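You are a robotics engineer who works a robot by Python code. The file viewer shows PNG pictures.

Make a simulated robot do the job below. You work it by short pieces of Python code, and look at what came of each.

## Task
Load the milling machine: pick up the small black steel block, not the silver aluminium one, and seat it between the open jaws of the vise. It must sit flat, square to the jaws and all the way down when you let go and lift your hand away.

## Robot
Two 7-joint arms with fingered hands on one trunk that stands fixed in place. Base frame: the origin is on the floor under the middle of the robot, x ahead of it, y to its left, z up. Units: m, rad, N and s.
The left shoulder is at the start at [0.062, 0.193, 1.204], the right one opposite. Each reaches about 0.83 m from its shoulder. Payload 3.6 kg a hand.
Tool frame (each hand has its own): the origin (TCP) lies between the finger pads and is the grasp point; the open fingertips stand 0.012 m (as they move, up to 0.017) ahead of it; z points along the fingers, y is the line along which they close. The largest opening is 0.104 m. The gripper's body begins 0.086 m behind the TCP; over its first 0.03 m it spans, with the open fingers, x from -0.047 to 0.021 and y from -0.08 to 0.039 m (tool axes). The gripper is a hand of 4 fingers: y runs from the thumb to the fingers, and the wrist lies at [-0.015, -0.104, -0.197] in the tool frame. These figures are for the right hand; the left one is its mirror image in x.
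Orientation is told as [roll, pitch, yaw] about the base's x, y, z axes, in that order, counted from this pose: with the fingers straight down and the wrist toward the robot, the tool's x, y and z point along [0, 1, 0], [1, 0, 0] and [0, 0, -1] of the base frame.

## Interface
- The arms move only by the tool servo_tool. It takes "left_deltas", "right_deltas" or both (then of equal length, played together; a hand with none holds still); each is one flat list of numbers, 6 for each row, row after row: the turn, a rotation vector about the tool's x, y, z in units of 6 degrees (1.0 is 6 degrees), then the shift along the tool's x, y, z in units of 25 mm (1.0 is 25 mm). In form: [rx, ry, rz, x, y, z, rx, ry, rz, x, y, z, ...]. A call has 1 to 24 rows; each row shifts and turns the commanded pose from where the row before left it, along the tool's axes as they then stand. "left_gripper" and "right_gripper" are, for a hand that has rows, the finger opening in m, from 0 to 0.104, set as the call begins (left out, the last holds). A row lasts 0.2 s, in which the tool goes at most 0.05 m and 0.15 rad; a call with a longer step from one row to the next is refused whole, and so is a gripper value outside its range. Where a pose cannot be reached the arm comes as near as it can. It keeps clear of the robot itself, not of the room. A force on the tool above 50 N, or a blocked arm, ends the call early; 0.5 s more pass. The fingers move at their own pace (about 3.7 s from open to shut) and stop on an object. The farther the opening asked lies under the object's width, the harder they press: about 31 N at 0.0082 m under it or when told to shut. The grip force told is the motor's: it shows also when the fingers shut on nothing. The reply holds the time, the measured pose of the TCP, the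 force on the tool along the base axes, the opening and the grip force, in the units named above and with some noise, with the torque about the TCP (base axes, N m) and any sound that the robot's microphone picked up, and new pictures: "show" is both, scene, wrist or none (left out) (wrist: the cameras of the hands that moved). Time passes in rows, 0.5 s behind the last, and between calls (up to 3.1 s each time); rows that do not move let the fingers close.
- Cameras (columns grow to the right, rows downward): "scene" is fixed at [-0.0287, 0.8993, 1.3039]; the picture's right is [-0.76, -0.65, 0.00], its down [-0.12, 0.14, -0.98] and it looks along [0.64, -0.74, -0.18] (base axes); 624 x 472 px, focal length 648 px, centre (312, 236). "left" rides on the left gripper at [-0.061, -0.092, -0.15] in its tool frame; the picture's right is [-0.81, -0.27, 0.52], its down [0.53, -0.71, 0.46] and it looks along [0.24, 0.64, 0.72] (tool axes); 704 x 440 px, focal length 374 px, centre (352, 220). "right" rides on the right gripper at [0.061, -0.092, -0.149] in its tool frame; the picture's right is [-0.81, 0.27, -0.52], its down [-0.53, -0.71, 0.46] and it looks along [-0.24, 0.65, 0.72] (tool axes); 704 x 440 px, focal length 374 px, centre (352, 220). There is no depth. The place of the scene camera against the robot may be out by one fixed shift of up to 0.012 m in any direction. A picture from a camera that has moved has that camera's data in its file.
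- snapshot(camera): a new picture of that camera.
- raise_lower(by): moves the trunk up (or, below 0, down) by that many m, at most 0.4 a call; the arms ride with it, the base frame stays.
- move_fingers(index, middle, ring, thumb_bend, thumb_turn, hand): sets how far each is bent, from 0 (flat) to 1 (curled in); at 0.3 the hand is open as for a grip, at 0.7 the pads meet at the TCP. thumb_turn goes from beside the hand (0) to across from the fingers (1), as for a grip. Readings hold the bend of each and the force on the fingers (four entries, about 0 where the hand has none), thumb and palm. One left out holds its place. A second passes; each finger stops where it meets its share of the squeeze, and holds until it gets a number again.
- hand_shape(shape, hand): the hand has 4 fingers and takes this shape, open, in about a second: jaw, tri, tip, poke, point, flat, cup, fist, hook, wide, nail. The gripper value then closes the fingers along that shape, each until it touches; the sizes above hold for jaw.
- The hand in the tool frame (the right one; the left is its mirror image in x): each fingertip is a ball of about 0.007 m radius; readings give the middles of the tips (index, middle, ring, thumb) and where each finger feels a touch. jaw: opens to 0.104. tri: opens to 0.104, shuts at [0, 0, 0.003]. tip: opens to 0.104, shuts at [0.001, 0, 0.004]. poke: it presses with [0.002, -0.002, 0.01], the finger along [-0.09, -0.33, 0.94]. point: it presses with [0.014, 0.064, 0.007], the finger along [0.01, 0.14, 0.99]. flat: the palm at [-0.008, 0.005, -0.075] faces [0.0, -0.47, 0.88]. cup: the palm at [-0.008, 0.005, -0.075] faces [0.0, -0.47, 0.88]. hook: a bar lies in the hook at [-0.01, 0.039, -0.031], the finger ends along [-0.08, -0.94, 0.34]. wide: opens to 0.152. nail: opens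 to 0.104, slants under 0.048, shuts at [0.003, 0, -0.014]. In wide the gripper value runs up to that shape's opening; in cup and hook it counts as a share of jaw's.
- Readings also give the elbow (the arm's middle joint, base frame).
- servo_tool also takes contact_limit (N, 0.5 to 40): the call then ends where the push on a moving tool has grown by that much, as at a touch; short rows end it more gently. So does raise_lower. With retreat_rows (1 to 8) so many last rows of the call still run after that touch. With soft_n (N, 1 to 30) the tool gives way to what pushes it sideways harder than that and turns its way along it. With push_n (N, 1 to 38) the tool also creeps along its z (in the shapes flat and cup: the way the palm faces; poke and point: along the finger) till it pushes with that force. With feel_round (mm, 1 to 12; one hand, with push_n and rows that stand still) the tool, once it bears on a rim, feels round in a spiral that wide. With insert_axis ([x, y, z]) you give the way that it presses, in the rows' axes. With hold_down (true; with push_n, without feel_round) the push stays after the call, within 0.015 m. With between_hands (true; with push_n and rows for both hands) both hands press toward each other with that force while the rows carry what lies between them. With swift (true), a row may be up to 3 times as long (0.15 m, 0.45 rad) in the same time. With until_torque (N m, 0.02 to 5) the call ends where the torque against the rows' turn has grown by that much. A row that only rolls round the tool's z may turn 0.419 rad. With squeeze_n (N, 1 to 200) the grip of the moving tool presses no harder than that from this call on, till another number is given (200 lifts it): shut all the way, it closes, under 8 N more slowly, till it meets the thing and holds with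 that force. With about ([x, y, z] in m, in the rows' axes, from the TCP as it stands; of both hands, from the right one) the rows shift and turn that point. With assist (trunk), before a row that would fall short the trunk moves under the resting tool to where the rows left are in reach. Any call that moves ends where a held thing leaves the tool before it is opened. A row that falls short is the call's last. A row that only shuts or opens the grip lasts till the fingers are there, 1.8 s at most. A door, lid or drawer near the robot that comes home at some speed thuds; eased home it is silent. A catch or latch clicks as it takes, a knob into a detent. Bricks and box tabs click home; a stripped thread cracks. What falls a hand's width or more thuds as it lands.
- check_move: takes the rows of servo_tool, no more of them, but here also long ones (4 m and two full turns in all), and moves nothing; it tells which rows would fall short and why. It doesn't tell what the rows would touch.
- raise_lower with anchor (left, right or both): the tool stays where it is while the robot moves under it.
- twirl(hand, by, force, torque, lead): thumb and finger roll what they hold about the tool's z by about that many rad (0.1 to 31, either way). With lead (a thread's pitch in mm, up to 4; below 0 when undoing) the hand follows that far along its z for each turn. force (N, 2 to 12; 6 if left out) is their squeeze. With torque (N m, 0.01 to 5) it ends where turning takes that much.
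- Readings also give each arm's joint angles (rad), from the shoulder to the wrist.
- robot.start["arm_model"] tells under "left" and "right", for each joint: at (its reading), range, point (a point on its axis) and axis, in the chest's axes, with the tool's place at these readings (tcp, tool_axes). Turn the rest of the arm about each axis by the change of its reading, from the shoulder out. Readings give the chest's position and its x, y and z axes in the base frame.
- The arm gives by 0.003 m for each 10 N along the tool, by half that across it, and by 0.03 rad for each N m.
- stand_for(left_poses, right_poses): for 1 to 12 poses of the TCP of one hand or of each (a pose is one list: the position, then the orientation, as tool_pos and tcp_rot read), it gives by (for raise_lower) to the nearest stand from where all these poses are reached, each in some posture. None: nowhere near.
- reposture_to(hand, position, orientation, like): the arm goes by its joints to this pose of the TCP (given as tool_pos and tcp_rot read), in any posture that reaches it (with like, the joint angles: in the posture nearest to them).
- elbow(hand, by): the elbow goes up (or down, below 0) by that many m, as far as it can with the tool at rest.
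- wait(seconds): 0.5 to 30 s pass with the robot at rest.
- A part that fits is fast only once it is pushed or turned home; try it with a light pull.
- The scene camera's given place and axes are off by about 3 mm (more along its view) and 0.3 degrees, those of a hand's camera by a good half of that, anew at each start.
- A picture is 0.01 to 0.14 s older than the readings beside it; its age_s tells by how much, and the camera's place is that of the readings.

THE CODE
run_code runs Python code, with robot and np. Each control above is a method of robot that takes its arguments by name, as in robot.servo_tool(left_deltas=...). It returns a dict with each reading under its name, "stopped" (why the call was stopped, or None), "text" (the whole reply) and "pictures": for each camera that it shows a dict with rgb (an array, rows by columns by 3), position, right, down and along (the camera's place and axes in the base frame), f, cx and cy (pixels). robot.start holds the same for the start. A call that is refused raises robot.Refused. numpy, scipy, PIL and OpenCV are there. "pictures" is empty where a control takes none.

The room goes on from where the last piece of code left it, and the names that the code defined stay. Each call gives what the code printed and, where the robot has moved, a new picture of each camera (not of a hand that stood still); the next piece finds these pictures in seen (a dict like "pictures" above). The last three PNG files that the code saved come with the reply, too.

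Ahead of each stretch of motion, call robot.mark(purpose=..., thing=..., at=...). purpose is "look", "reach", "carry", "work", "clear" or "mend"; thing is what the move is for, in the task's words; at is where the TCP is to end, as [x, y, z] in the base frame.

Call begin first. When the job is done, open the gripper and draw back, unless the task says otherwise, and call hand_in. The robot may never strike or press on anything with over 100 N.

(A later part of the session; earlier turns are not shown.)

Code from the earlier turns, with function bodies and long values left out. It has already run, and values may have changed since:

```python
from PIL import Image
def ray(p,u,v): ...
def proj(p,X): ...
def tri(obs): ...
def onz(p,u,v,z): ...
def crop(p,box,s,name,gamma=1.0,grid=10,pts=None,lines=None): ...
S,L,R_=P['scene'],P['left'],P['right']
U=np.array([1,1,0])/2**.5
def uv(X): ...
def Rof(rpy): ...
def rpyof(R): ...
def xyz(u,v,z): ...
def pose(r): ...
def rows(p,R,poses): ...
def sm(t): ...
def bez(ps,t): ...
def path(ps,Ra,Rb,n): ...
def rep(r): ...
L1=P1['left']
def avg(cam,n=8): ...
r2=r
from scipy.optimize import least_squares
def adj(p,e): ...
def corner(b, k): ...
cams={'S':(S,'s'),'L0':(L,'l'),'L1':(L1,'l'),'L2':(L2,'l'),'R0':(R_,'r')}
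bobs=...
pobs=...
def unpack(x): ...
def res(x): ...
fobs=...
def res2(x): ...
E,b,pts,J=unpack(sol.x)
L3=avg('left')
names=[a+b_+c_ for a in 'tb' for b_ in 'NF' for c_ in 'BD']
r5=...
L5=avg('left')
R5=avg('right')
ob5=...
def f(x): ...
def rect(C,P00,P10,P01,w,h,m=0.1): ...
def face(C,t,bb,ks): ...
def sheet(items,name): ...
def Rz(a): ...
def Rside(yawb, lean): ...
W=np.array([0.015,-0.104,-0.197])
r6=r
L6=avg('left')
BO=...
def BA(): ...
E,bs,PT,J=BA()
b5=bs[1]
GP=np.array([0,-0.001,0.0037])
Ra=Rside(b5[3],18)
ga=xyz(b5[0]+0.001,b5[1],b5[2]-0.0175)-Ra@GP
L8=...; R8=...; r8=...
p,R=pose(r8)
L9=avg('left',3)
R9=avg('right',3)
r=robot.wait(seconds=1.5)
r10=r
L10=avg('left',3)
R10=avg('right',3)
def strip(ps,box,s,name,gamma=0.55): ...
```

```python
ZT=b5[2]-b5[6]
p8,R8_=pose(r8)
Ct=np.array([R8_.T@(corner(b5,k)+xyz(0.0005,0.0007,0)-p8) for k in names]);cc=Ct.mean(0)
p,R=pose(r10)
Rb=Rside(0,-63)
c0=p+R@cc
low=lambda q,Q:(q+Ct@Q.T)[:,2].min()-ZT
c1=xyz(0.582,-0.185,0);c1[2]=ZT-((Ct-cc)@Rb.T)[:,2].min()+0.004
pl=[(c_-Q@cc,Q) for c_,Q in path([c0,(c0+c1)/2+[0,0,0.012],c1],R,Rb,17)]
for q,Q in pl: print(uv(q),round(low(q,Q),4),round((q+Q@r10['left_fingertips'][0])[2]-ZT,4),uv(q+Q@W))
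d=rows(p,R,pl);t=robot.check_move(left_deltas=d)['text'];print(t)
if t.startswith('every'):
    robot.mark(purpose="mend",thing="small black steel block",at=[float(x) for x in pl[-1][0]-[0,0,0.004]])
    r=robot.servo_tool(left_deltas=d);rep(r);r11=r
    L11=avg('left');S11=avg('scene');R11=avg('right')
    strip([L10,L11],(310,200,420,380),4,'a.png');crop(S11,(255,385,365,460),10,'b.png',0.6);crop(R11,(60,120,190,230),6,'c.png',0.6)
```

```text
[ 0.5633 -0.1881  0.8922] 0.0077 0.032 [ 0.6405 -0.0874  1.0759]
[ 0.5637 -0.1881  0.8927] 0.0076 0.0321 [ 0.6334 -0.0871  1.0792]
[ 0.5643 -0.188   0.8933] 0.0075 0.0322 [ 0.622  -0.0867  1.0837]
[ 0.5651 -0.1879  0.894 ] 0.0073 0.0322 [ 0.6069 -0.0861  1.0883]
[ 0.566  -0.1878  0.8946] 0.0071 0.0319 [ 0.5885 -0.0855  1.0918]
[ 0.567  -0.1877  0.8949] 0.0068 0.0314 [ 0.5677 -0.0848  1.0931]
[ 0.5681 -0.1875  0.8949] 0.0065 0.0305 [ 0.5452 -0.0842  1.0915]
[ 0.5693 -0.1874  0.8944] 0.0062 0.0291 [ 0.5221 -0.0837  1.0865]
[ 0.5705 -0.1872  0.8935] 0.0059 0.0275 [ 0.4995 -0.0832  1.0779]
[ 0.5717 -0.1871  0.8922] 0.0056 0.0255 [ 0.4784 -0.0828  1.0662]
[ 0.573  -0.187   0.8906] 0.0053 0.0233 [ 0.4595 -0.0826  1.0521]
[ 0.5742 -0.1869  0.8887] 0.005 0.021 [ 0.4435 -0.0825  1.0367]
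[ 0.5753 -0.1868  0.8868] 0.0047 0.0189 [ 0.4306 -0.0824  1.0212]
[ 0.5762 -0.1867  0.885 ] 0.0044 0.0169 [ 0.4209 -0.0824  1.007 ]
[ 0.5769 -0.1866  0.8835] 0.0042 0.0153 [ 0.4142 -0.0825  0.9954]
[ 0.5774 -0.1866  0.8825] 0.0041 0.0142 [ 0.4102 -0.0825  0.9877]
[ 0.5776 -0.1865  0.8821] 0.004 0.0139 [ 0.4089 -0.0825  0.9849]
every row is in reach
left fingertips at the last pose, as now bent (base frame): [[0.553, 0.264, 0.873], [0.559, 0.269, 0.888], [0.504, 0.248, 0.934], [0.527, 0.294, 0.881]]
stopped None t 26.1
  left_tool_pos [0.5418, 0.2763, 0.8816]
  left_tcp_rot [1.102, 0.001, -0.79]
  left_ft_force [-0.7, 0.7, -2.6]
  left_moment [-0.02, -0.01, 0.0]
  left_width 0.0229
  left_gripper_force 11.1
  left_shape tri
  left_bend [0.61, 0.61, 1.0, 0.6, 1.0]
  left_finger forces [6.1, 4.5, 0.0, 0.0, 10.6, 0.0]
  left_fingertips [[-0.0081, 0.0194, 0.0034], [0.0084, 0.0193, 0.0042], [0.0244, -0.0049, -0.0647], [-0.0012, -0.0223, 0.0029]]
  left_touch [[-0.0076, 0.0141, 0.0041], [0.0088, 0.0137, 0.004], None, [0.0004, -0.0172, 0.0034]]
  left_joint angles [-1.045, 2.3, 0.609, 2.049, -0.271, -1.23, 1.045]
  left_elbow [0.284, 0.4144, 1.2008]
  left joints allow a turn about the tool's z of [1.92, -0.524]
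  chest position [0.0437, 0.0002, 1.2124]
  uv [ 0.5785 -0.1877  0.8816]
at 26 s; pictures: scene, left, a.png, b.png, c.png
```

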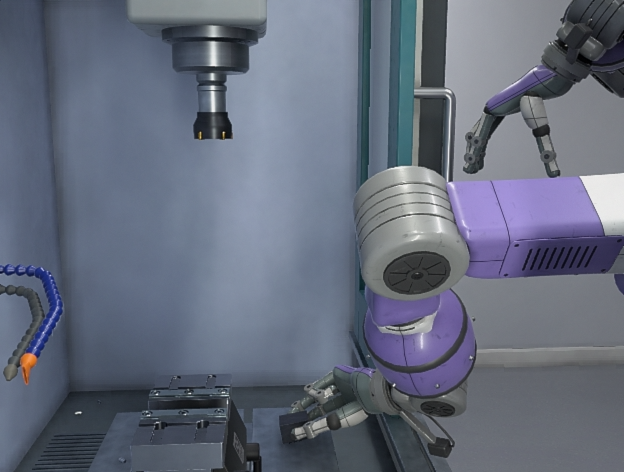

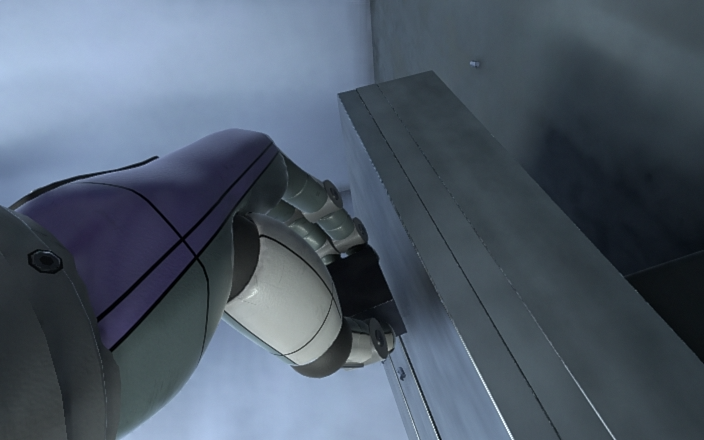

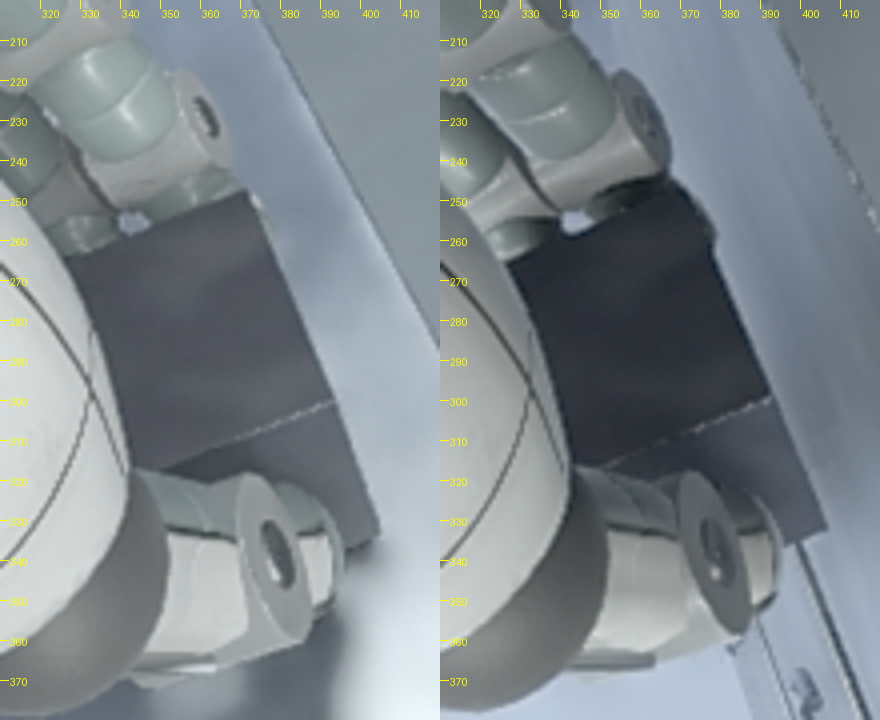

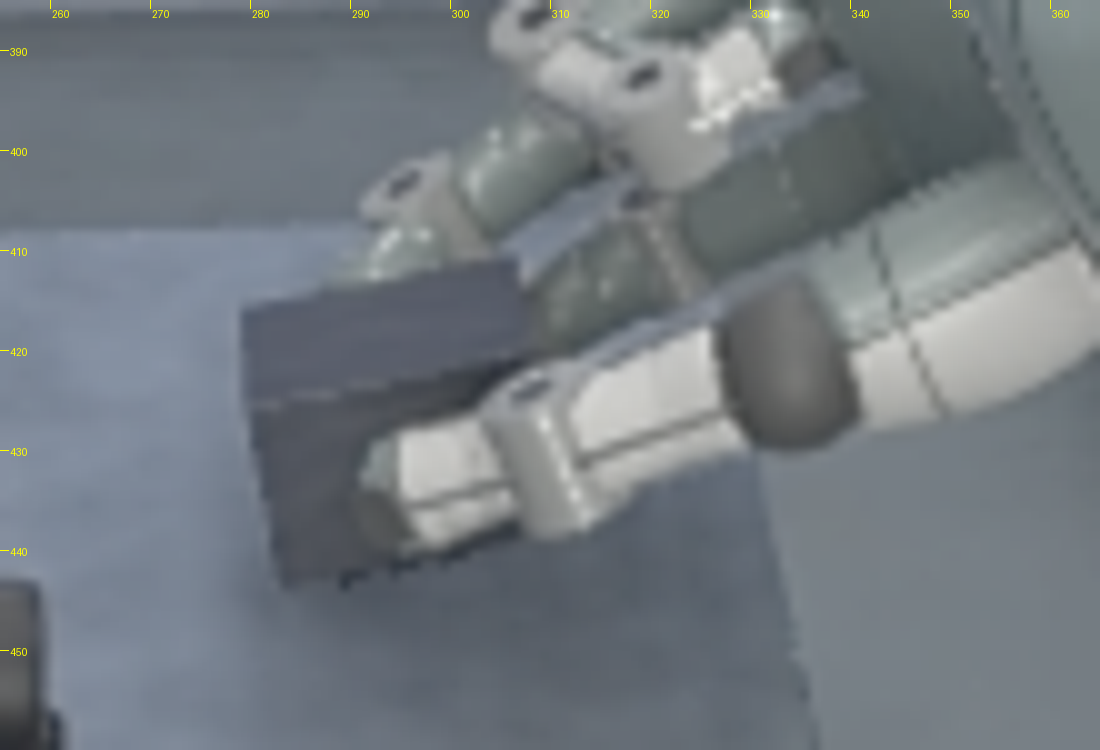

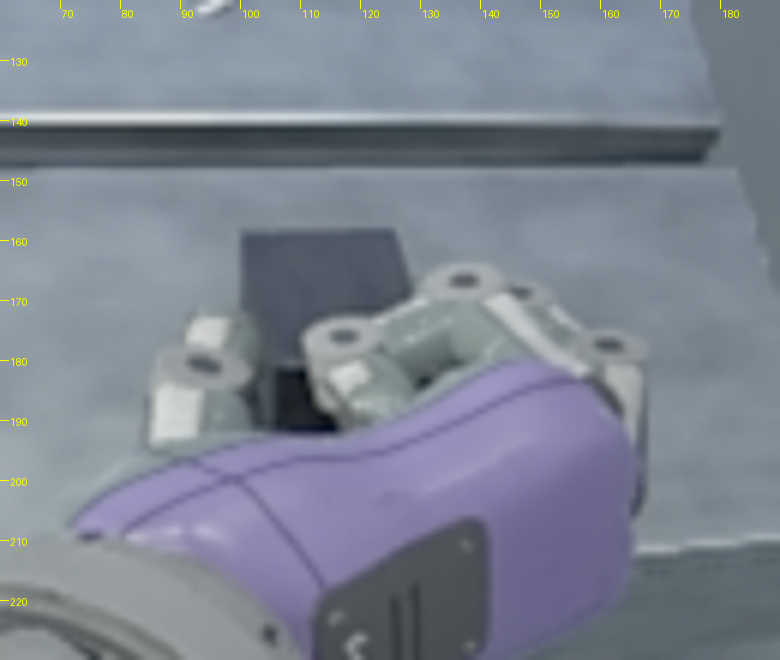

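```python
p,R=pose(r11)
r=robot.servo_tool(left_deltas=rows(p,R,path([p,p-[0,0,0.004]],R,R,4)),contact_limit=3);rep(r);r12=r
L12=avg('left',4);S12=avg('scene',4)
if max(r['left_finger forces'])>5:
    r=robot.servo_tool(left_deltas=[0.]*6,left_gripper=0.04);rep(r);r13=r
    L13=avg('left');S13=avg('scene');R13=avg('right')
    strip([L12,L13],(310,200,430,380),5,'a.png');crop(S13,(255,385,365,460),10,'b.png',0.6,grid=5);crop(R13,(80,140,170,220),10,'c.png',0.6,grid=5)
```

```text
stopped None t 27.0
  left_tool_pos [0.5391, 0.2769, 0.8783]
  left_tcp_rot [1.102, -0.001, -0.79]
  left_ft_force [-0.6, 0.0, -2.2]
  left_moment [-0.03, 0.03, 0.03]
  left_width 0.023
  left_gripper_force 10.9
  left_shape tri
  left_bend [0.61, 0.61, 1.0, 0.6, 1.0]
  left_finger forces [5.9, 5.2, 0.0, 0.1, 11.2, 0.1]
  left_fingertips [[-0.0095, 0.019, 0.0039], [0.0084, 0.0193, 0.0042], [0.0244, -0.0049, -0.0647], [-0.0015, -0.0218, 0.0031]]
  left_touch [[-0.0085, 0.014, 0.0039], [0.0093, 0.014, 0.0048], None, [-0.0011, -0.017, 0.0032]]
  left_joint angles [-1.054, 2.306, 0.609, 2.046, -0.276, -1.236, 1.049]
  left_elbow [0.2839, 0.4087, 1.1991]
  left joints allow a turn about the tool's z of [1.92, -0.524]
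  chest position [0.0437, 0.0002, 1.2124]
  uv [ 0.577  -0.1854  0.8783]
stopped None t 28.7
  left_tool_pos [0.5387, 0.2767, 0.8787]
  left_tcp_rot [1.102, -0.001, -0.79]
  left_ft_force [-0.5, 0.5, -0.2]
  left_mean force [0.23, -0.11, -0.54]
  left_moment [0.02, 0.01, -0.03]
  left_width 0.0396
  left_gripper_force 0.1
  left_shape tri
  left_bend [0.54, 0.55, 0.95, 0.55, 1.0]
  left_finger forces [0.0, 0.0, 0.0, 0.0, 0.0, 0.1]
  left_fingertips [[-0.0083, 0.027, 0.0041], [0.0079, 0.0272, 0.0044], [0.0248, -0.0072, -0.0557], [0.0005, -0.0282, 0.0031]]
  left_joint angles [-1.054, 2.306, 0.609, 2.047, -0.276, -1.236, 1.049]
  left_elbow [0.2839, 0.4087, 1.1991]
  left joints allow a turn about the tool's z of [1.92, -0.524]
  chest position [0.0436, 0.0001, 1.2124]
  uv [ 0.5766 -0.1853  0.8787]
at 29 s; pictures: scene, left, a.png, b.png, c.png
```

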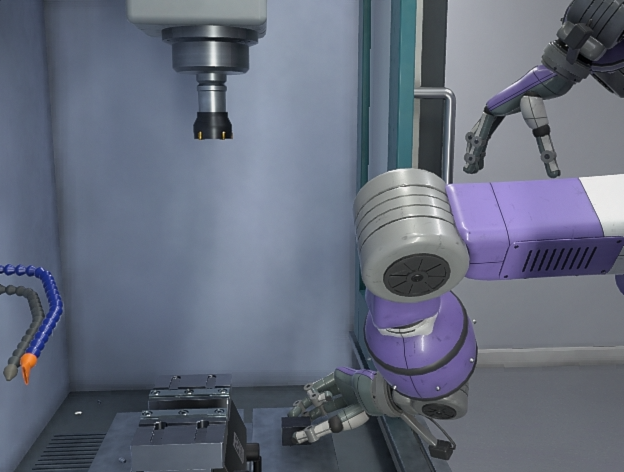

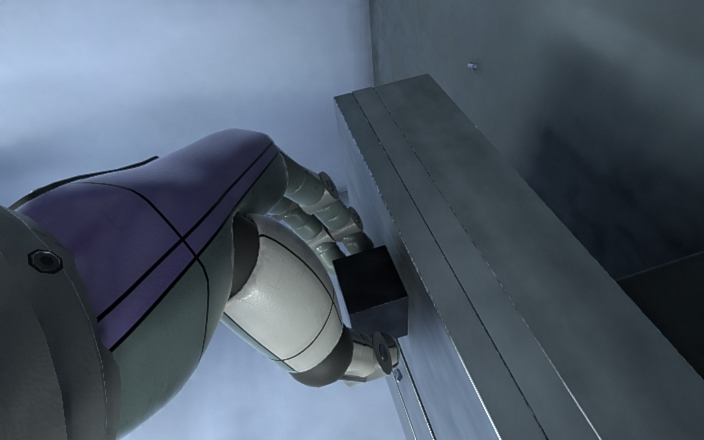

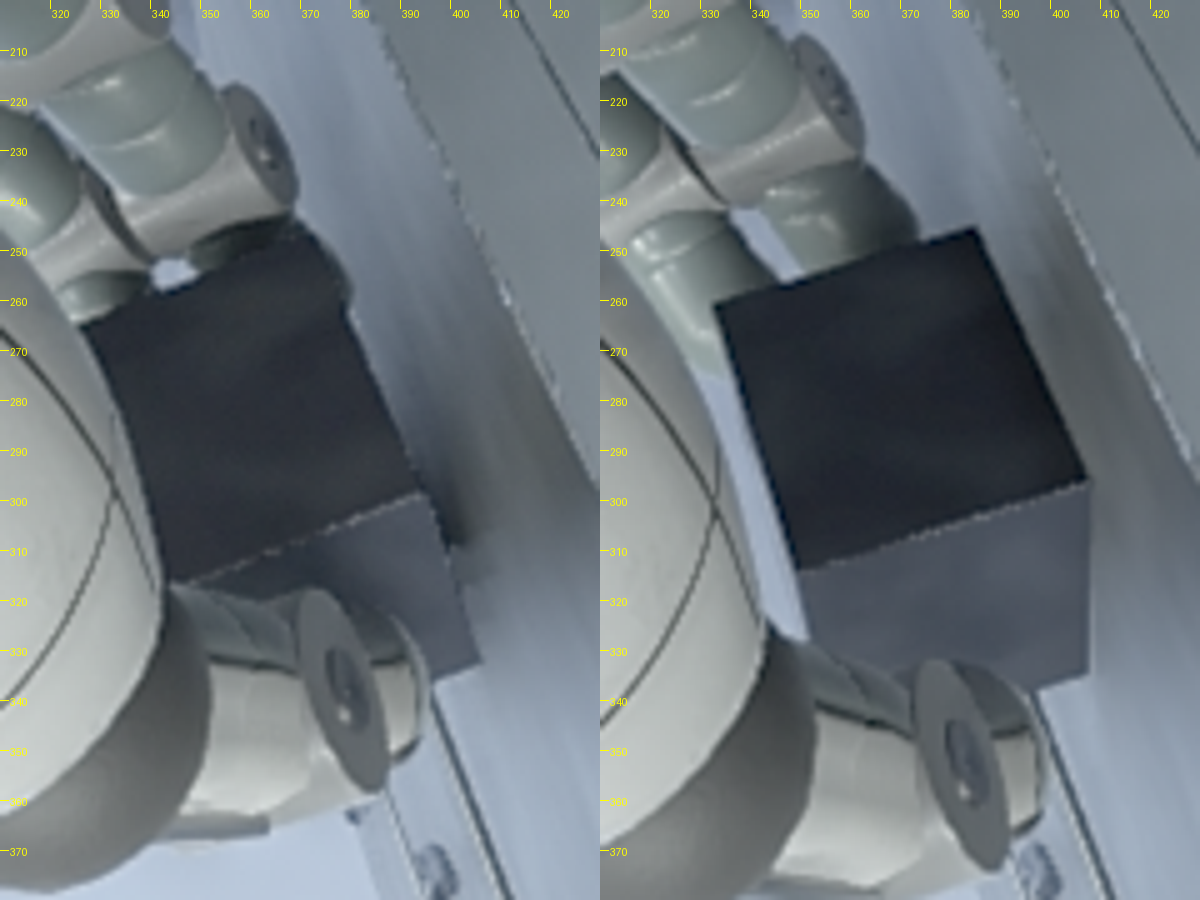

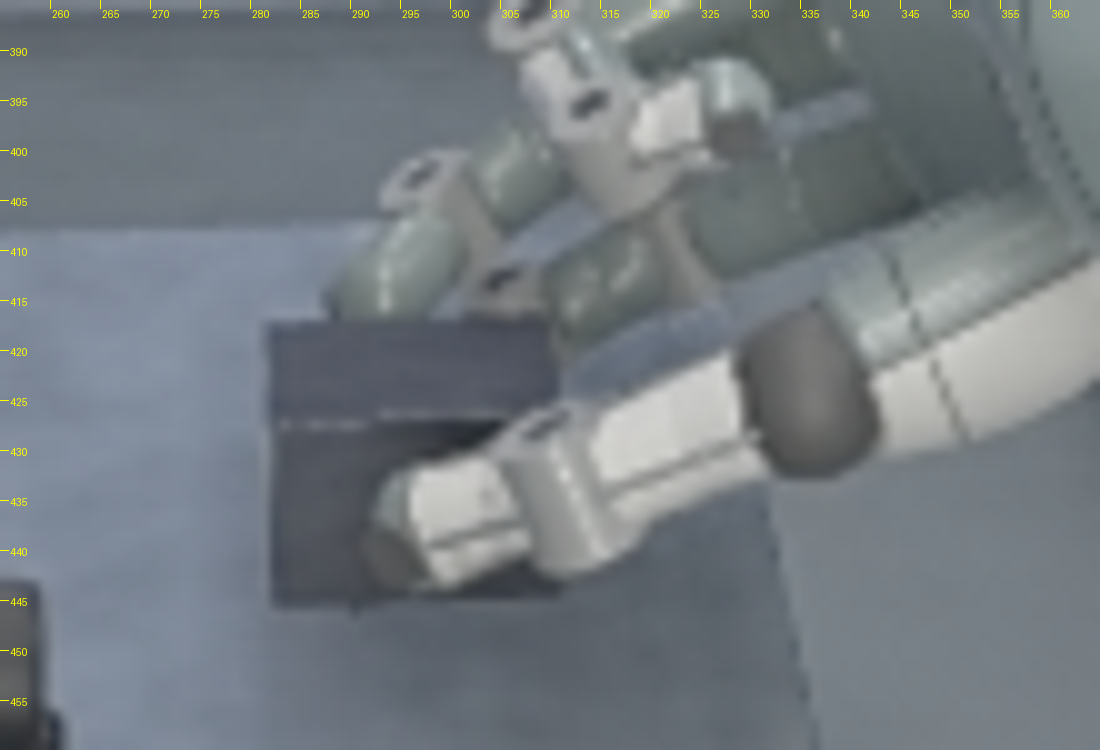

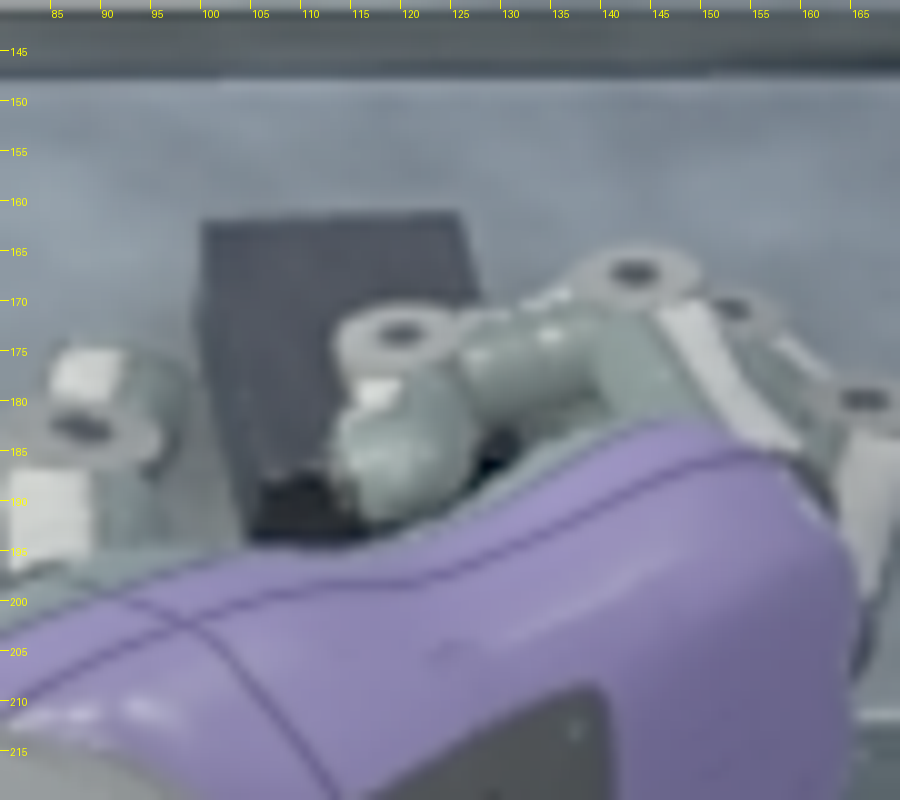

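```python
cams.update({'L13':(L13,'l'),'R13':(R13,'r')})
BO.append(dict(stand=False,x0=np.array([0.58,-0.185,0]),obs={'L13':dict(tFD=(332.7,260.7),bFD=(385,245),bND=(407.7,295.6),tND=(349.8,314),bNB=(407.5,334.3)),'S':dict(tFB=(281.5,417.3),tNB=(281.8,427.6),bNB=(282.2,445.7)),'R13':dict(tNB=(100,162.2),tFB=(125.8,161))}))
E,bs,PT,J=BA();b13=bs[2];ZT=b13[2]-b13[6]
for k in PT: print(k,PT[k])
print(J)
p,R=pose(r13)
Rc=Rside(b13[3],-27)
GP=np.array([0,-0.001,0.0037])
gc=xyz(b13[0],b13[1],ZT+0.0165)-Rc@GP
print(uv(p+R@GP),uv(gc))
pl=[(c_-Q@GP,Q) for c_,Q in path([p+R@GP,gc+Rc@GP+[0,0,0.002],gc+Rc@GP],R,Rc,8)]
d=rows(p,R,pl);print(robot.check_move(left_deltas=d)['text'])
```

```text
cost 38.12288645100814 282
{'s': array([-0.0039,  0.0007,  0.0038,  0.0018, -0.0016, -0.0021]), 'l': array([-0.0012, -0.001 , -0.0018,  0.0021, -0.0024,  0.0037]), 'r': array([ 0.0015, -0.0012, -0.0011,  0.0013,  0.002 ,  0.0013])}
[[ 0.5867 -0.2617  0.8884 -0.0029  0.0395  0.03    0.0269]
 [ 0.56   -0.187   0.9009 -0.0501  0.0269  0.03    0.0395]
 [ 0.5819 -0.1849  0.8884  0.0137  0.0395  0.03    0.0269]]
farD [ 0.66   -0.0267  1.0255]
farB [ 0.7384 -0.026   1.0263]
s1 [0.6659 0.0272 1.0293]
iD [0.6598 0.0377 1.0258]
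n1 [0.6659 0.0735 1.0291]
n2 [0.6994 0.0734 1.0291]
n3 [0.7333 0.0736 1.0294]
jD [0.659  0.0675 1.0294]
jB [0.739  0.0678 1.0296]
lab2 [0.6445 0.0643 0.9686]
lab3 [0.6559 0.065  0.9871]
tc [ 0.5308 -0.289   0.8613]
{'S': array([-0., -0.,  0., -0.,  0., -0.]), 'L0': array([-0.0001, -0.0001,  0.0003,  0.0002, -0.0008, -0.0002]), 'L1': array([ 0.    , -0.0001, -0.0003,  0.0003,  0.0007,  0.0005]), 'L2': array([-0.0003, -0.0003,  0.0002,  0.0007, -0.0006,  0.    ]), 'R0': array([ 0.0003, -0.0001,  0.0001,  0.0003,  0.0014,  0.0002]), 'L3': array([-0.0001,  0.0001,  0.0002, -0.    , -0.0002, -0.0001]), 'L5': array([ 0.0004,  0.0003, -0.0003, -0.0007,  0.0007,  0.0002]), 'L6': array([-0.0001,  0.0003,  0.    , -0.0004, -0.0002, -0.    ]), 'R5': array([-0.0002,  0.0003, -0.0002, -0.0009, -0.0011, -0.0006]), 'L13': array([ 0.0001, -0.0002, -0.0002,  0.0002,  0.0002,  0.0001]), 'R13': array([ 0.    , -0.0002, -0.    ,  0.0007, -0.    ,  0.0005])}
[ 0.5799 -0.1843  0.877 ] [ 0.5802 -0.1859  0.8812]
every row is in reach
left fingertips at the last pose, as now bent (base frame): [[0.559, 0.256, 0.873], [0.569, 0.266, 0.881], [0.536, 0.282, 0.942], [0.524, 0.299, 0.878]]
at 29 s; pictures: scene
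```

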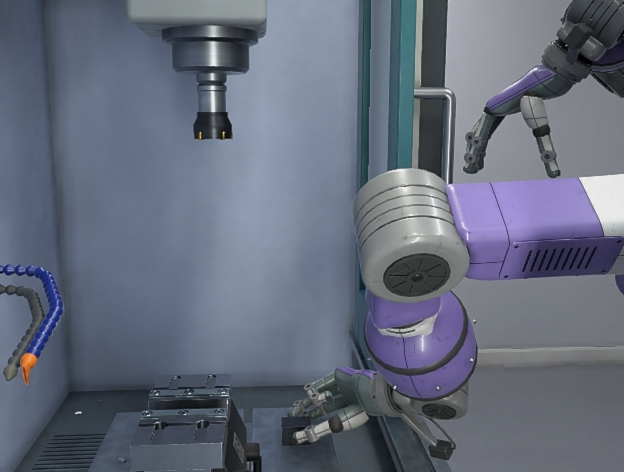

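```python
gc=xyz(b13[0],b13[1],0.8607+0.0165)-Rc@GP
pl=[(c_-Q@GP,Q) for c_,Q in path([p+R@GP,gc+Rc@GP+[0,0,0.002],gc+Rc@GP],R,Rc,8)]
robot.mark(purpose="mend",thing="small black steel block",at=[float(x) for x in gc])
r=robot.servo_tool(left_deltas=rows(p,R,pl));rep(r);r14=r
L14=avg('left');S14=avg('scene');R14=avg('right')
p,R=pose(r14);print([uv(p+R@f) for f in r14['left_fingertips']])
crop(L14,(310,215,430,375),7,'a.png',0.5,grid=5,pts=[proj(adj(L14,E['l']),corner(b13,k)) for k in names])
crop(S14,(255,385,365,460),10,'b.png',0.6,grid=5,pts=[proj(adj(S14,E['s']),p+R@f) for f in r14['left_fingertips']]);crop(R14,(80,140,170,220),10,'c.png',0.6,grid=5)
```

```text
stopped None t 30.6
  left_tool_pos [0.5412, 0.2801, 0.8818]
  left_tcp_rot [0.468, 0.002, -0.767]
  left_ft_force [-0.4, -0.4, 0.1]
  left_moment [-0.01, 0.01, 0.0]
  left_width 0.0396
  left_gripper_force 0.0
  left_shape tri
  left_bend [0.54, 0.55, 0.95, 0.55, 1.0]
  left_finger forces [0.1, 0.0, 0.1, 0.1, 0.0, 0.0]
  left_fingertips [[-0.0083, 0.027, 0.0041], [0.0079, 0.0272, 0.0044], [0.0246, -0.0069, -0.0548], [0.0005, -0.0282, 0.0031]]
  left_joint angles [-0.721, 2.21, 0.51, 1.913, 0.321, -0.438, 1.0]
  left_elbow [0.2535, 0.4345, 1.259]
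  left joints allow a turn about the tool's z of [0.524, -1.92]
  chest position [0.0436, -0.0, 1.2124]
  uv [ 0.5807 -0.1846  0.8818]
[array([ 0.5757, -0.2117,  0.8743]), array([ 0.5903, -0.2117,  0.8814]), array([ 0.5779, -0.1779,  0.9418]), array([ 0.5821, -0.1564,  0.8793])]
at 31 s; pictures: scene, left, a.png, b.png, c.png
```

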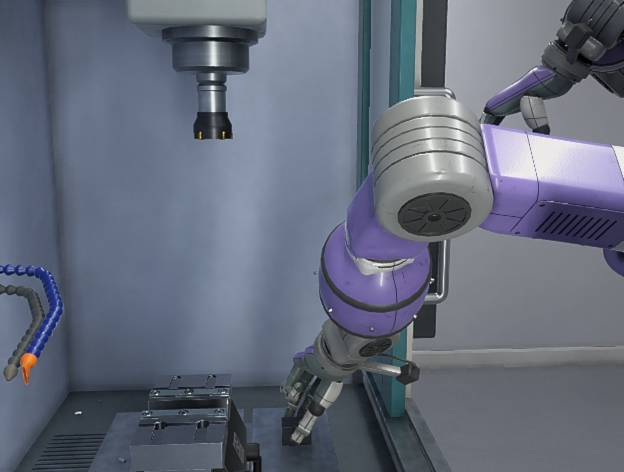

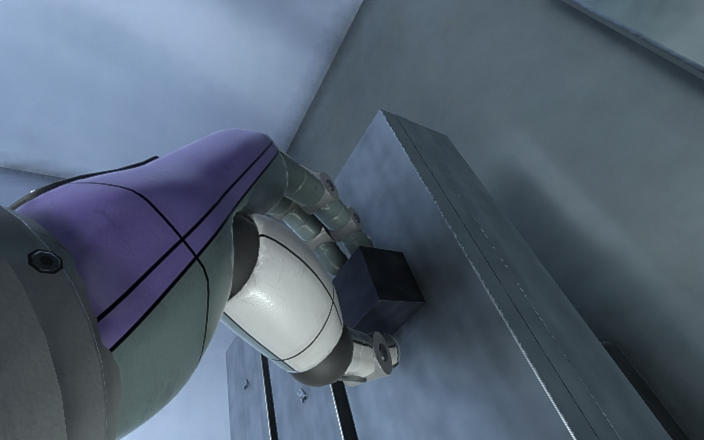

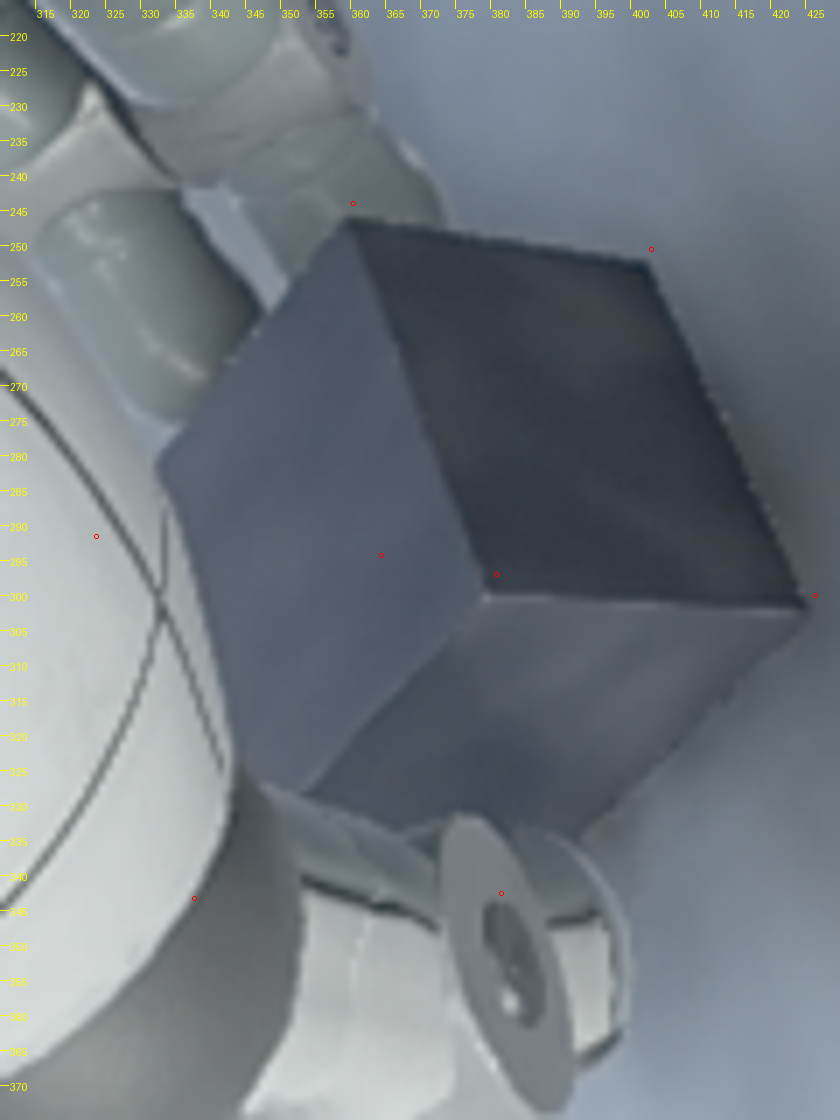

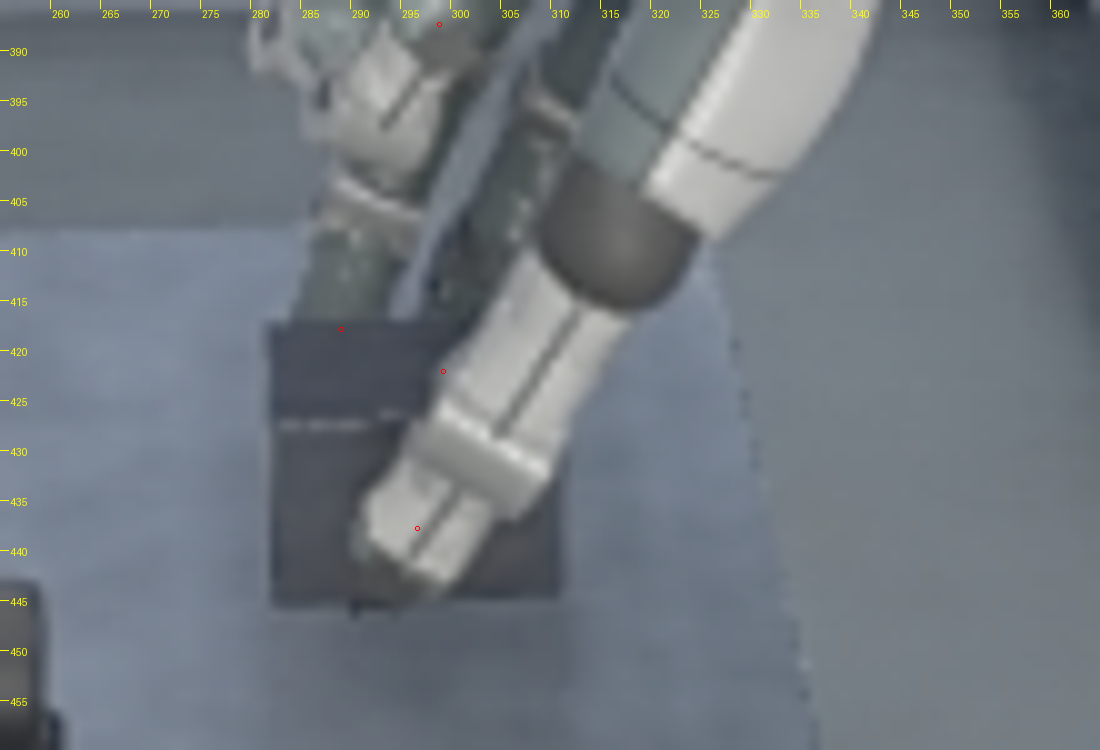

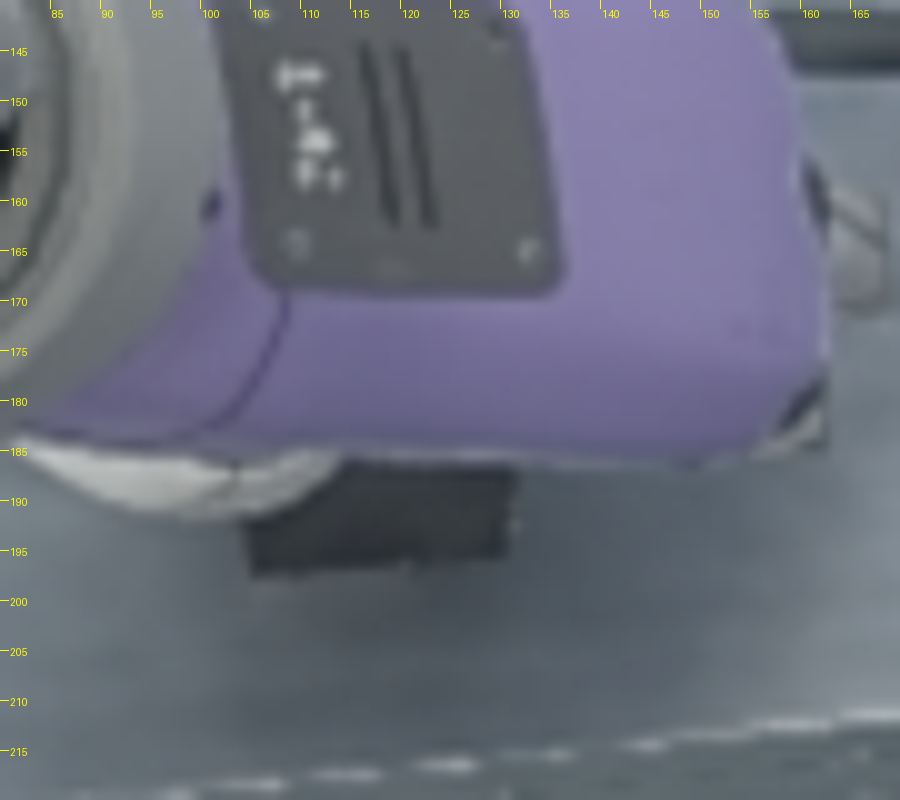

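```python
r=robot.servo_tool(left_deltas=[0.]*6,left_gripper=0.0,squeeze_n=11);rep(r);r15=r
L15=avg('left');S15=avg('scene')
ff=r['left_finger forces']
if min(ff[0],ff[1])>2.5:
    p,R=pose(r15)
    robot.mark(purpose="carry",thing="small black steel block",at=[float(x) for x in xyz(0.698,0.0505,1.045)])
    r=robot.servo_tool(left_deltas=rows(p,R,path([p,p+[0,0,0.014]],R,R,5)));rep(r);r16=r
    L16=avg('left');S16=avg('scene')
    strip([L14,L15,L16],(315,215,435,375),4,'a.png');strip([S15,S16],(265,385,335,460),8,'b.png')
```

```text
stopped None t 32.1
  left_tool_pos [0.5411, 0.2802, 0.8814]
  left_tcp_rot [0.468, 0.002, -0.767]
  left_ft_force [0.1, -0.6, 0.2]
  left_mean force [0.06, 0.1, 0.14]
  left_moment [-0.06, -0.02, 0.05]
  left_width 0.0248
  left_gripper_force 11.2
  left_shape tri
  left_bend [0.6, 0.61, 0.98, 0.6, 1.0]
  left_finger forces [5.8, 4.5, 0.0, 0.1, 10.7, 0.0]
  left_fingertips [[-0.0086, 0.0187, 0.0045], [0.0088, 0.0193, 0.0022], [0.0248, -0.007, -0.0596], [0.0003, -0.0219, 0.0029]]
  left_touch [[-0.0096, 0.0138, 0.0037], [0.0093, 0.015, 0.0046], None, [-0.0008, -0.0162, 0.0034]]
  left_joint angles [-0.723, 2.21, 0.51, 1.913, 0.321, -0.44, 1.002]
  left_elbow [0.2545, 0.4352, 1.2607]
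  left joints allow a turn about the tool's z of [0.524, -1.92]
  chest position [0.0435, 0.0002, 1.2124]
  uv [ 0.5807 -0.1845  0.8814]
stopped None t 33.6
  left_tool_pos [0.5436, 0.2797, 0.8953]
  left_tcp_rot [0.468, 0.002, -0.767]
  left_ft_force [0.4, -0.9, -2.0]
  left_moment [0.0, 0.0, 0.01]
  left_width 0.0239
  left_gripper_force 11.1
  left_shape tri
  left_bend [0.6, 0.61, 1.0, 0.6, 1.0]
  left_finger forces [6.6, 4.2, 0.0, 0.0, 10.8, 0.0]
  left_fingertips [[-0.0079, 0.0193, 0.0041], [0.0088, 0.0193, 0.0022], [0.0247, -0.005, -0.0652], [0.0004, -0.0209, 0.003]]
  left_touch [[-0.0078, 0.0136, 0.004], [0.0092, 0.0147, 0.0028], None, [0.0002, -0.0157, 0.0031]]
  left_joint angles [-0.654, 2.22, 0.471, 1.932, 0.372, -0.429, 0.981]
  left_elbow [0.2525, 0.4318, 1.2708]
  left joints allow a turn about the tool's z of [0.524, -2.094]
  chest position [0.0438, 0.0002, 1.2124]
  uv [ 0.5822 -0.1866  0.8953]
at 34 s; pictures: scene, left, a.png, t.png, b.png
```

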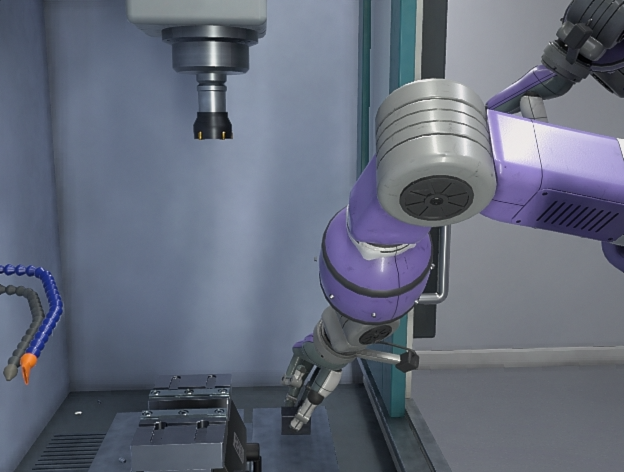

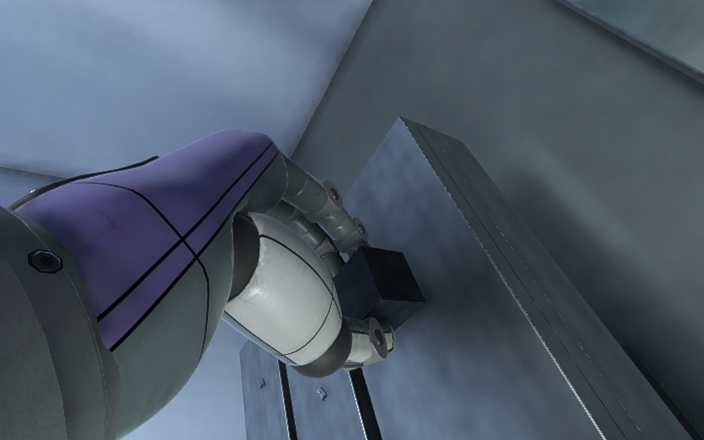

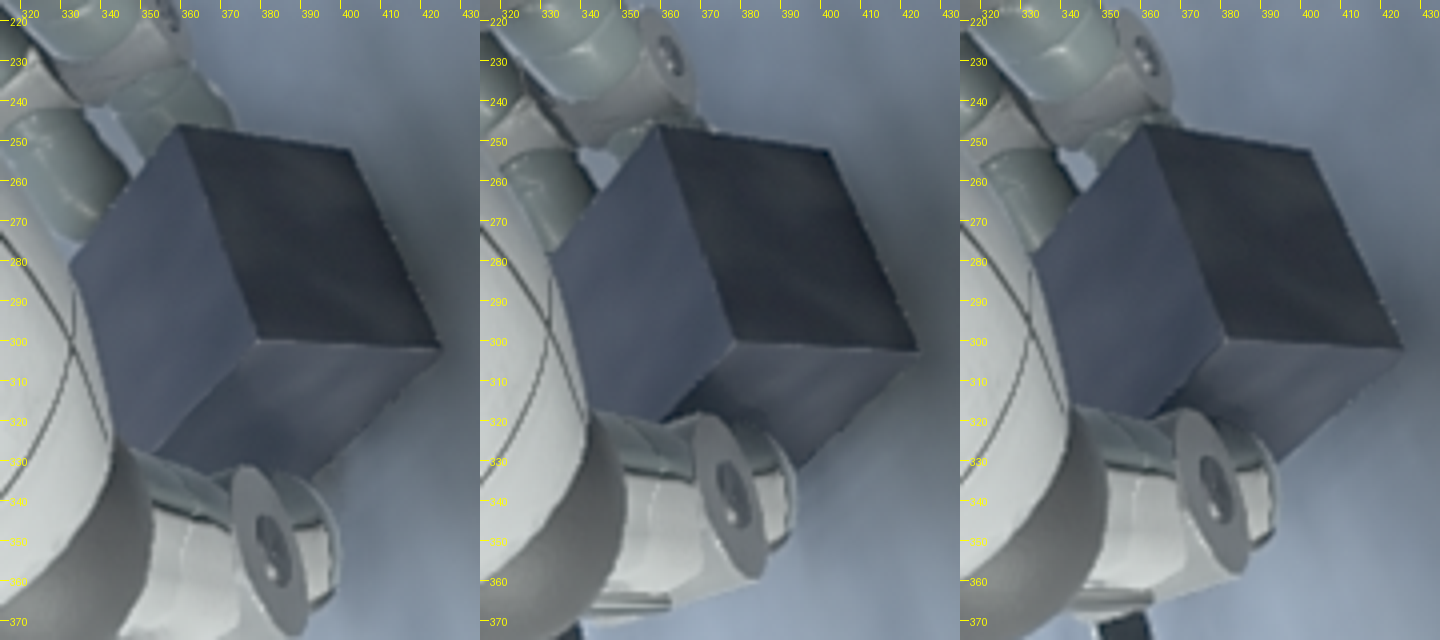

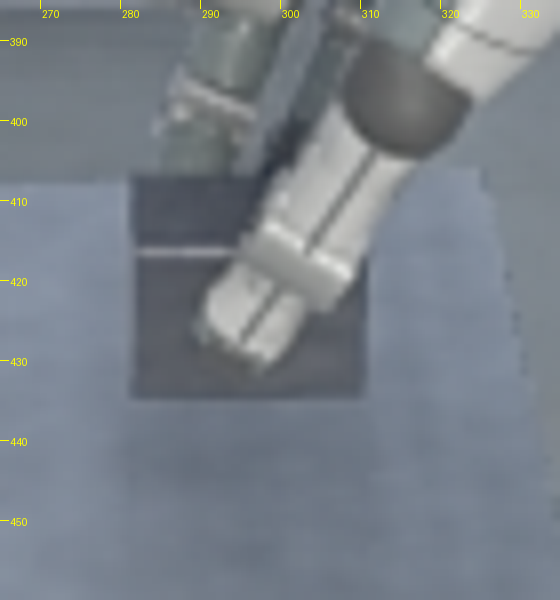

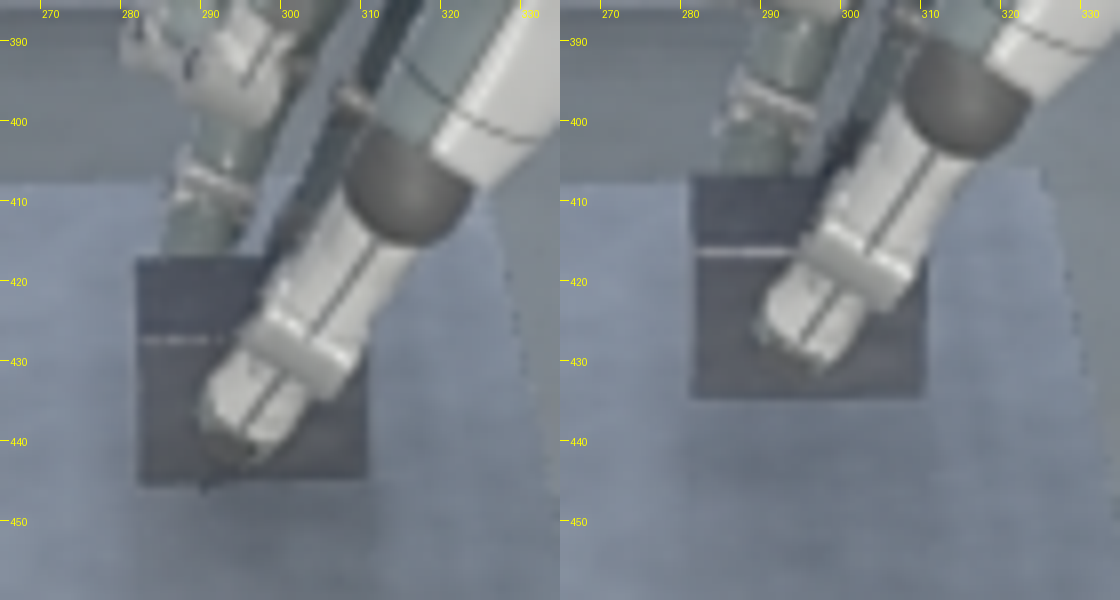

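```python
A=lambda c_,t: adj(c_,E[t])
for k,o in {'floorcorner':[(A(L,'l'),402.5,56.5),(A(R_,'r'),292,66.5),(A(S,'s'),70,391.5),(A(L1,'l'),465,20)],
 'lowhandle':[(A(L,'l'),662,382),(A(R_,'r'),26,408)],
 'tealpanel':[(A(L,'l'),676,251),(A(R_,'r'),164.5,345)],
 'nozzle':[(A(L5,'l'),172,137),(A(S,'s'),26,381)],
 'mount':[(A(L,'l'),232,104),(A(L1,'l'),221,73)],
 'doorhandle_low':[(A(R_,'r'),296,281),(A(S,'s'),441,298)],
 }.items():
    X,e=tri(o);print(k,uv(X),e)
print('slot',uv(onz(A(L,'l'),544,320,0.78)),uv(onz(A(R_,'r'),19,286,0.78)))
for rr in (robot.start,r2,r5,r6,r11,r14,r16):
    p_,R__=pose(rr);sh=np.array([0.062,0.193,1.204]);w=p_+R__@W;e=np.array(rr['left_elbow']);ax=(w-sh)/np.linalg.norm(w-sh);o=e-sh-ax*((e-sh)@ax);h=np.cross([0,0,1],ax);h/=np.linalg.norm(h)
    print(uv(w),uv(e),np.linalg.norm(e-sh),np.linalg.norm(e-w),np.degrees(np.arctan2(o@np.cross(ax,h),o@h)))
crop(L5,(0,0,352,220),3,'a.png',0.9,grid=20)
```

```text
floorcorner [ 1.0623 -0.7455  0.7016] [array([-0.6,  0.4]), array([-0.1,  0.1]), array([-0.3, -0.6]), array([ 1.2, -0.1])]
lowhandle [ 0.3582 -0.0485  0.5732] [array([-0.6, -0.7]), array([-0.5,  0.8])]
tealpanel [ 0.3701 -0.2386  0.6707] [array([-2.5, -2.1]), array([-1.2,  2.6])]
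nozzle [0.8654 0.0135 1.0427] [array([1.7, 2.6]), array([-1.4, -2.7])]
mount [ 0.9933 -0.2055  1.1094] [array([1. , 1.3]), array([-1.1, -1.9])]
doorhandle_low [ 0.3438 -0.3278  1.0211] [array([ 0. , -0.2]), array([0.1, 0.1])]
slot [ 0.5032 -0.0506  0.78  ] [ 0.4878 -0.0727  0.78  ]
[0.4387 0.1423 1.429 ] [0.3922 0.3192 1.2036] 0.3101746604737402 0.2903059247996504 -41.82350698528782
[ 0.4825 -0.2434  1.1437] [0.4859 0.0308 1.2317] 0.31297063760039856 0.28793585184262493 18.043684882726037
[ 0.4827 -0.1094  1.2354] [0.4738 0.1757 1.2577] 0.3097431516595645 0.2861283803285114 8.92688925507069
[ 0.6439 -0.0886  1.1101] [0.4916 0.1377 1.2099] 0.31457598446162416 0.2905553828621634 19.984739672064286
[ 0.41   -0.0831  0.9841] [0.4938 0.0922 1.2008] 0.3135477635066147 0.2910532637186129 37.959650406208965
[ 0.5034 -0.0824  1.0646] [0.4865 0.128  1.259 ] 0.313080660533352 0.28695125283296075 38.54070856352757
[ 0.5048 -0.0844  1.0781] [0.4839 0.1268 1.2708] 0.3126946273922851 0.28664115088683245 39.37029046586366
at 34 s; pictures: a.png
```

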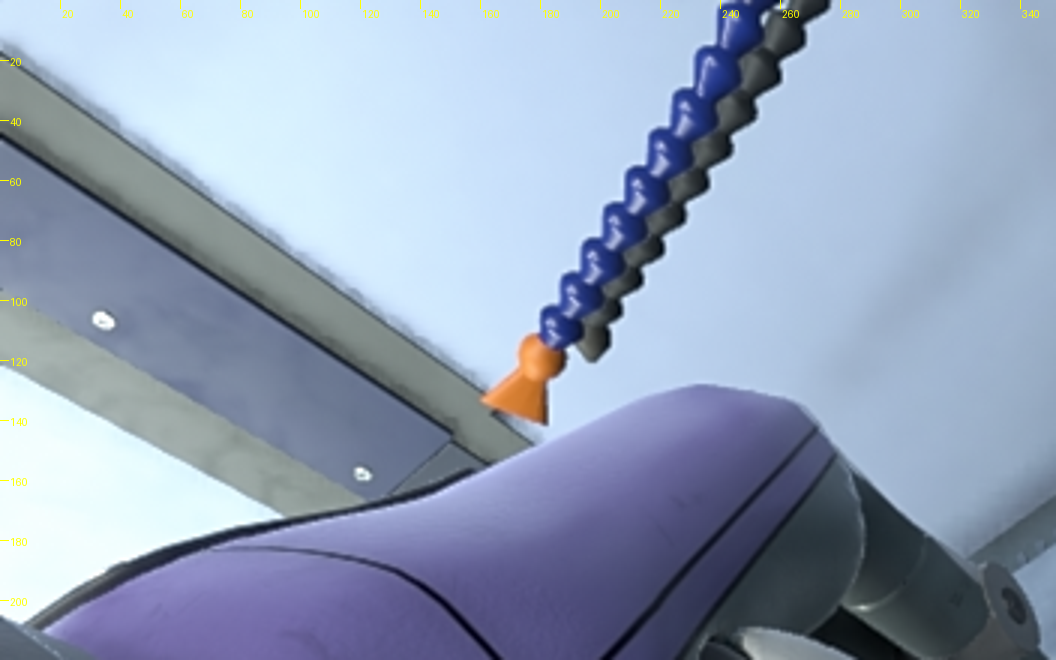

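```python
def onU(C,u,v,U0):
    o,d=ray(C,u,v);return uv(o+d*(U0-o@U)/(d@U))
for q in [(0,17),(180,148),(0,120),(100,172),(35,107),(120,158)]: print(q,onU(A(L5,'l'),*q,1.062))
print(onU(A(L1,'l'),199,363,1.062),onU(A(L1,'l'),222.5,343.5,1.062))
p,R=pose(r16)
Rv=Rside(0,-27)
hov=xyz(0.678,0.049,1.063)
pl=path([p,p+[0,0,0.12],xyz(0.60,-0.13,1.085),xyz(0.655,-0.02,1.08),xyz(0.668,0.049,1.075),hov],R,Rv,24)
for q,Q in pl: print(uv(q),uv(q+Q@W))
d=rows(p,R,pl);t=robot.check_move(left_deltas=d)['text'];print(t)
```

```text
(0, 17) [1.062  0.1215 1.1977]
(180, 148) [1.062  0.1272 0.9466]
(0, 120) [1.062  0.2527 1.1343]
(100, 172) [1.062  0.2489 1.0002]
(35, 107) [1.062  0.2047 1.1174]
(120, 158) [1.062  0.2053 0.9962]
[1.062  0.2536 0.7776] [1.062  0.2017 0.7553]
[ 0.5822 -0.1866  0.8983] [ 0.5048 -0.0844  1.0811]
[ 0.5822 -0.1864  0.9069] [ 0.5049 -0.0841  1.0897]
[ 0.5825 -0.1856  0.9201] [ 0.5052 -0.0833  1.1029]
[ 0.5832 -0.1835  0.9369] [ 0.5059 -0.0812  1.1197]
[ 0.5846 -0.1796  0.956 ] [ 0.5074 -0.0772  1.1387]
[ 0.587  -0.1732  0.9761] [ 0.5098 -0.0707  1.1588]
[ 0.5906 -0.1637  0.9961] [ 0.5135 -0.0611  1.1788]
[ 0.5955 -0.151   1.0148] [ 0.5185 -0.0483  1.1975]
[ 0.6019 -0.135   1.0315] [ 0.5249 -0.0322  1.2141]
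[ 0.6095 -0.1162  1.0454] [ 0.5326 -0.0133  1.228 ]
[ 0.6179 -0.0951  1.0564] [0.5411 0.0079 1.239 ]
[ 0.6269 -0.0727  1.0644] [0.5502 0.0304 1.2469]
[ 0.6359 -0.05    1.0696] [0.5592 0.0532 1.2522]
[ 0.6444 -0.0283  1.0726] [0.5678 0.0751 1.2551]
[ 0.6521 -0.0084  1.0737] [0.5756 0.0951 1.2562]
[0.6586 0.0088 1.0734] [0.5822 0.1124 1.2559]
[0.664  0.0228 1.0723] [0.5877 0.1264 1.2548]
[0.6683 0.0334 1.0707] [0.592  0.1371 1.2531]
[0.6716 0.0408 1.0689] [0.5953 0.1446 1.2513]
[0.674  0.0453 1.0671] [0.5978 0.1492 1.2494]
[0.6758 0.0477 1.0655] [0.5996 0.1517 1.2478]
[0.677  0.0487 1.0642] [0.6009 0.1527 1.2465]
[0.6777 0.049  1.0633] [0.6017 0.153  1.2456]
[0.678 0.049 1.063] [0.6019 0.153  1.2453]
every row is in reach
left fingertips at the last pose, as now bent (base frame): [[0.455, 0.497, 1.054], [0.465, 0.507, 1.063], [0.436, 0.512, 1.131], [0.431, 0.53, 1.059]]
at 34 s; pictures: scene
```

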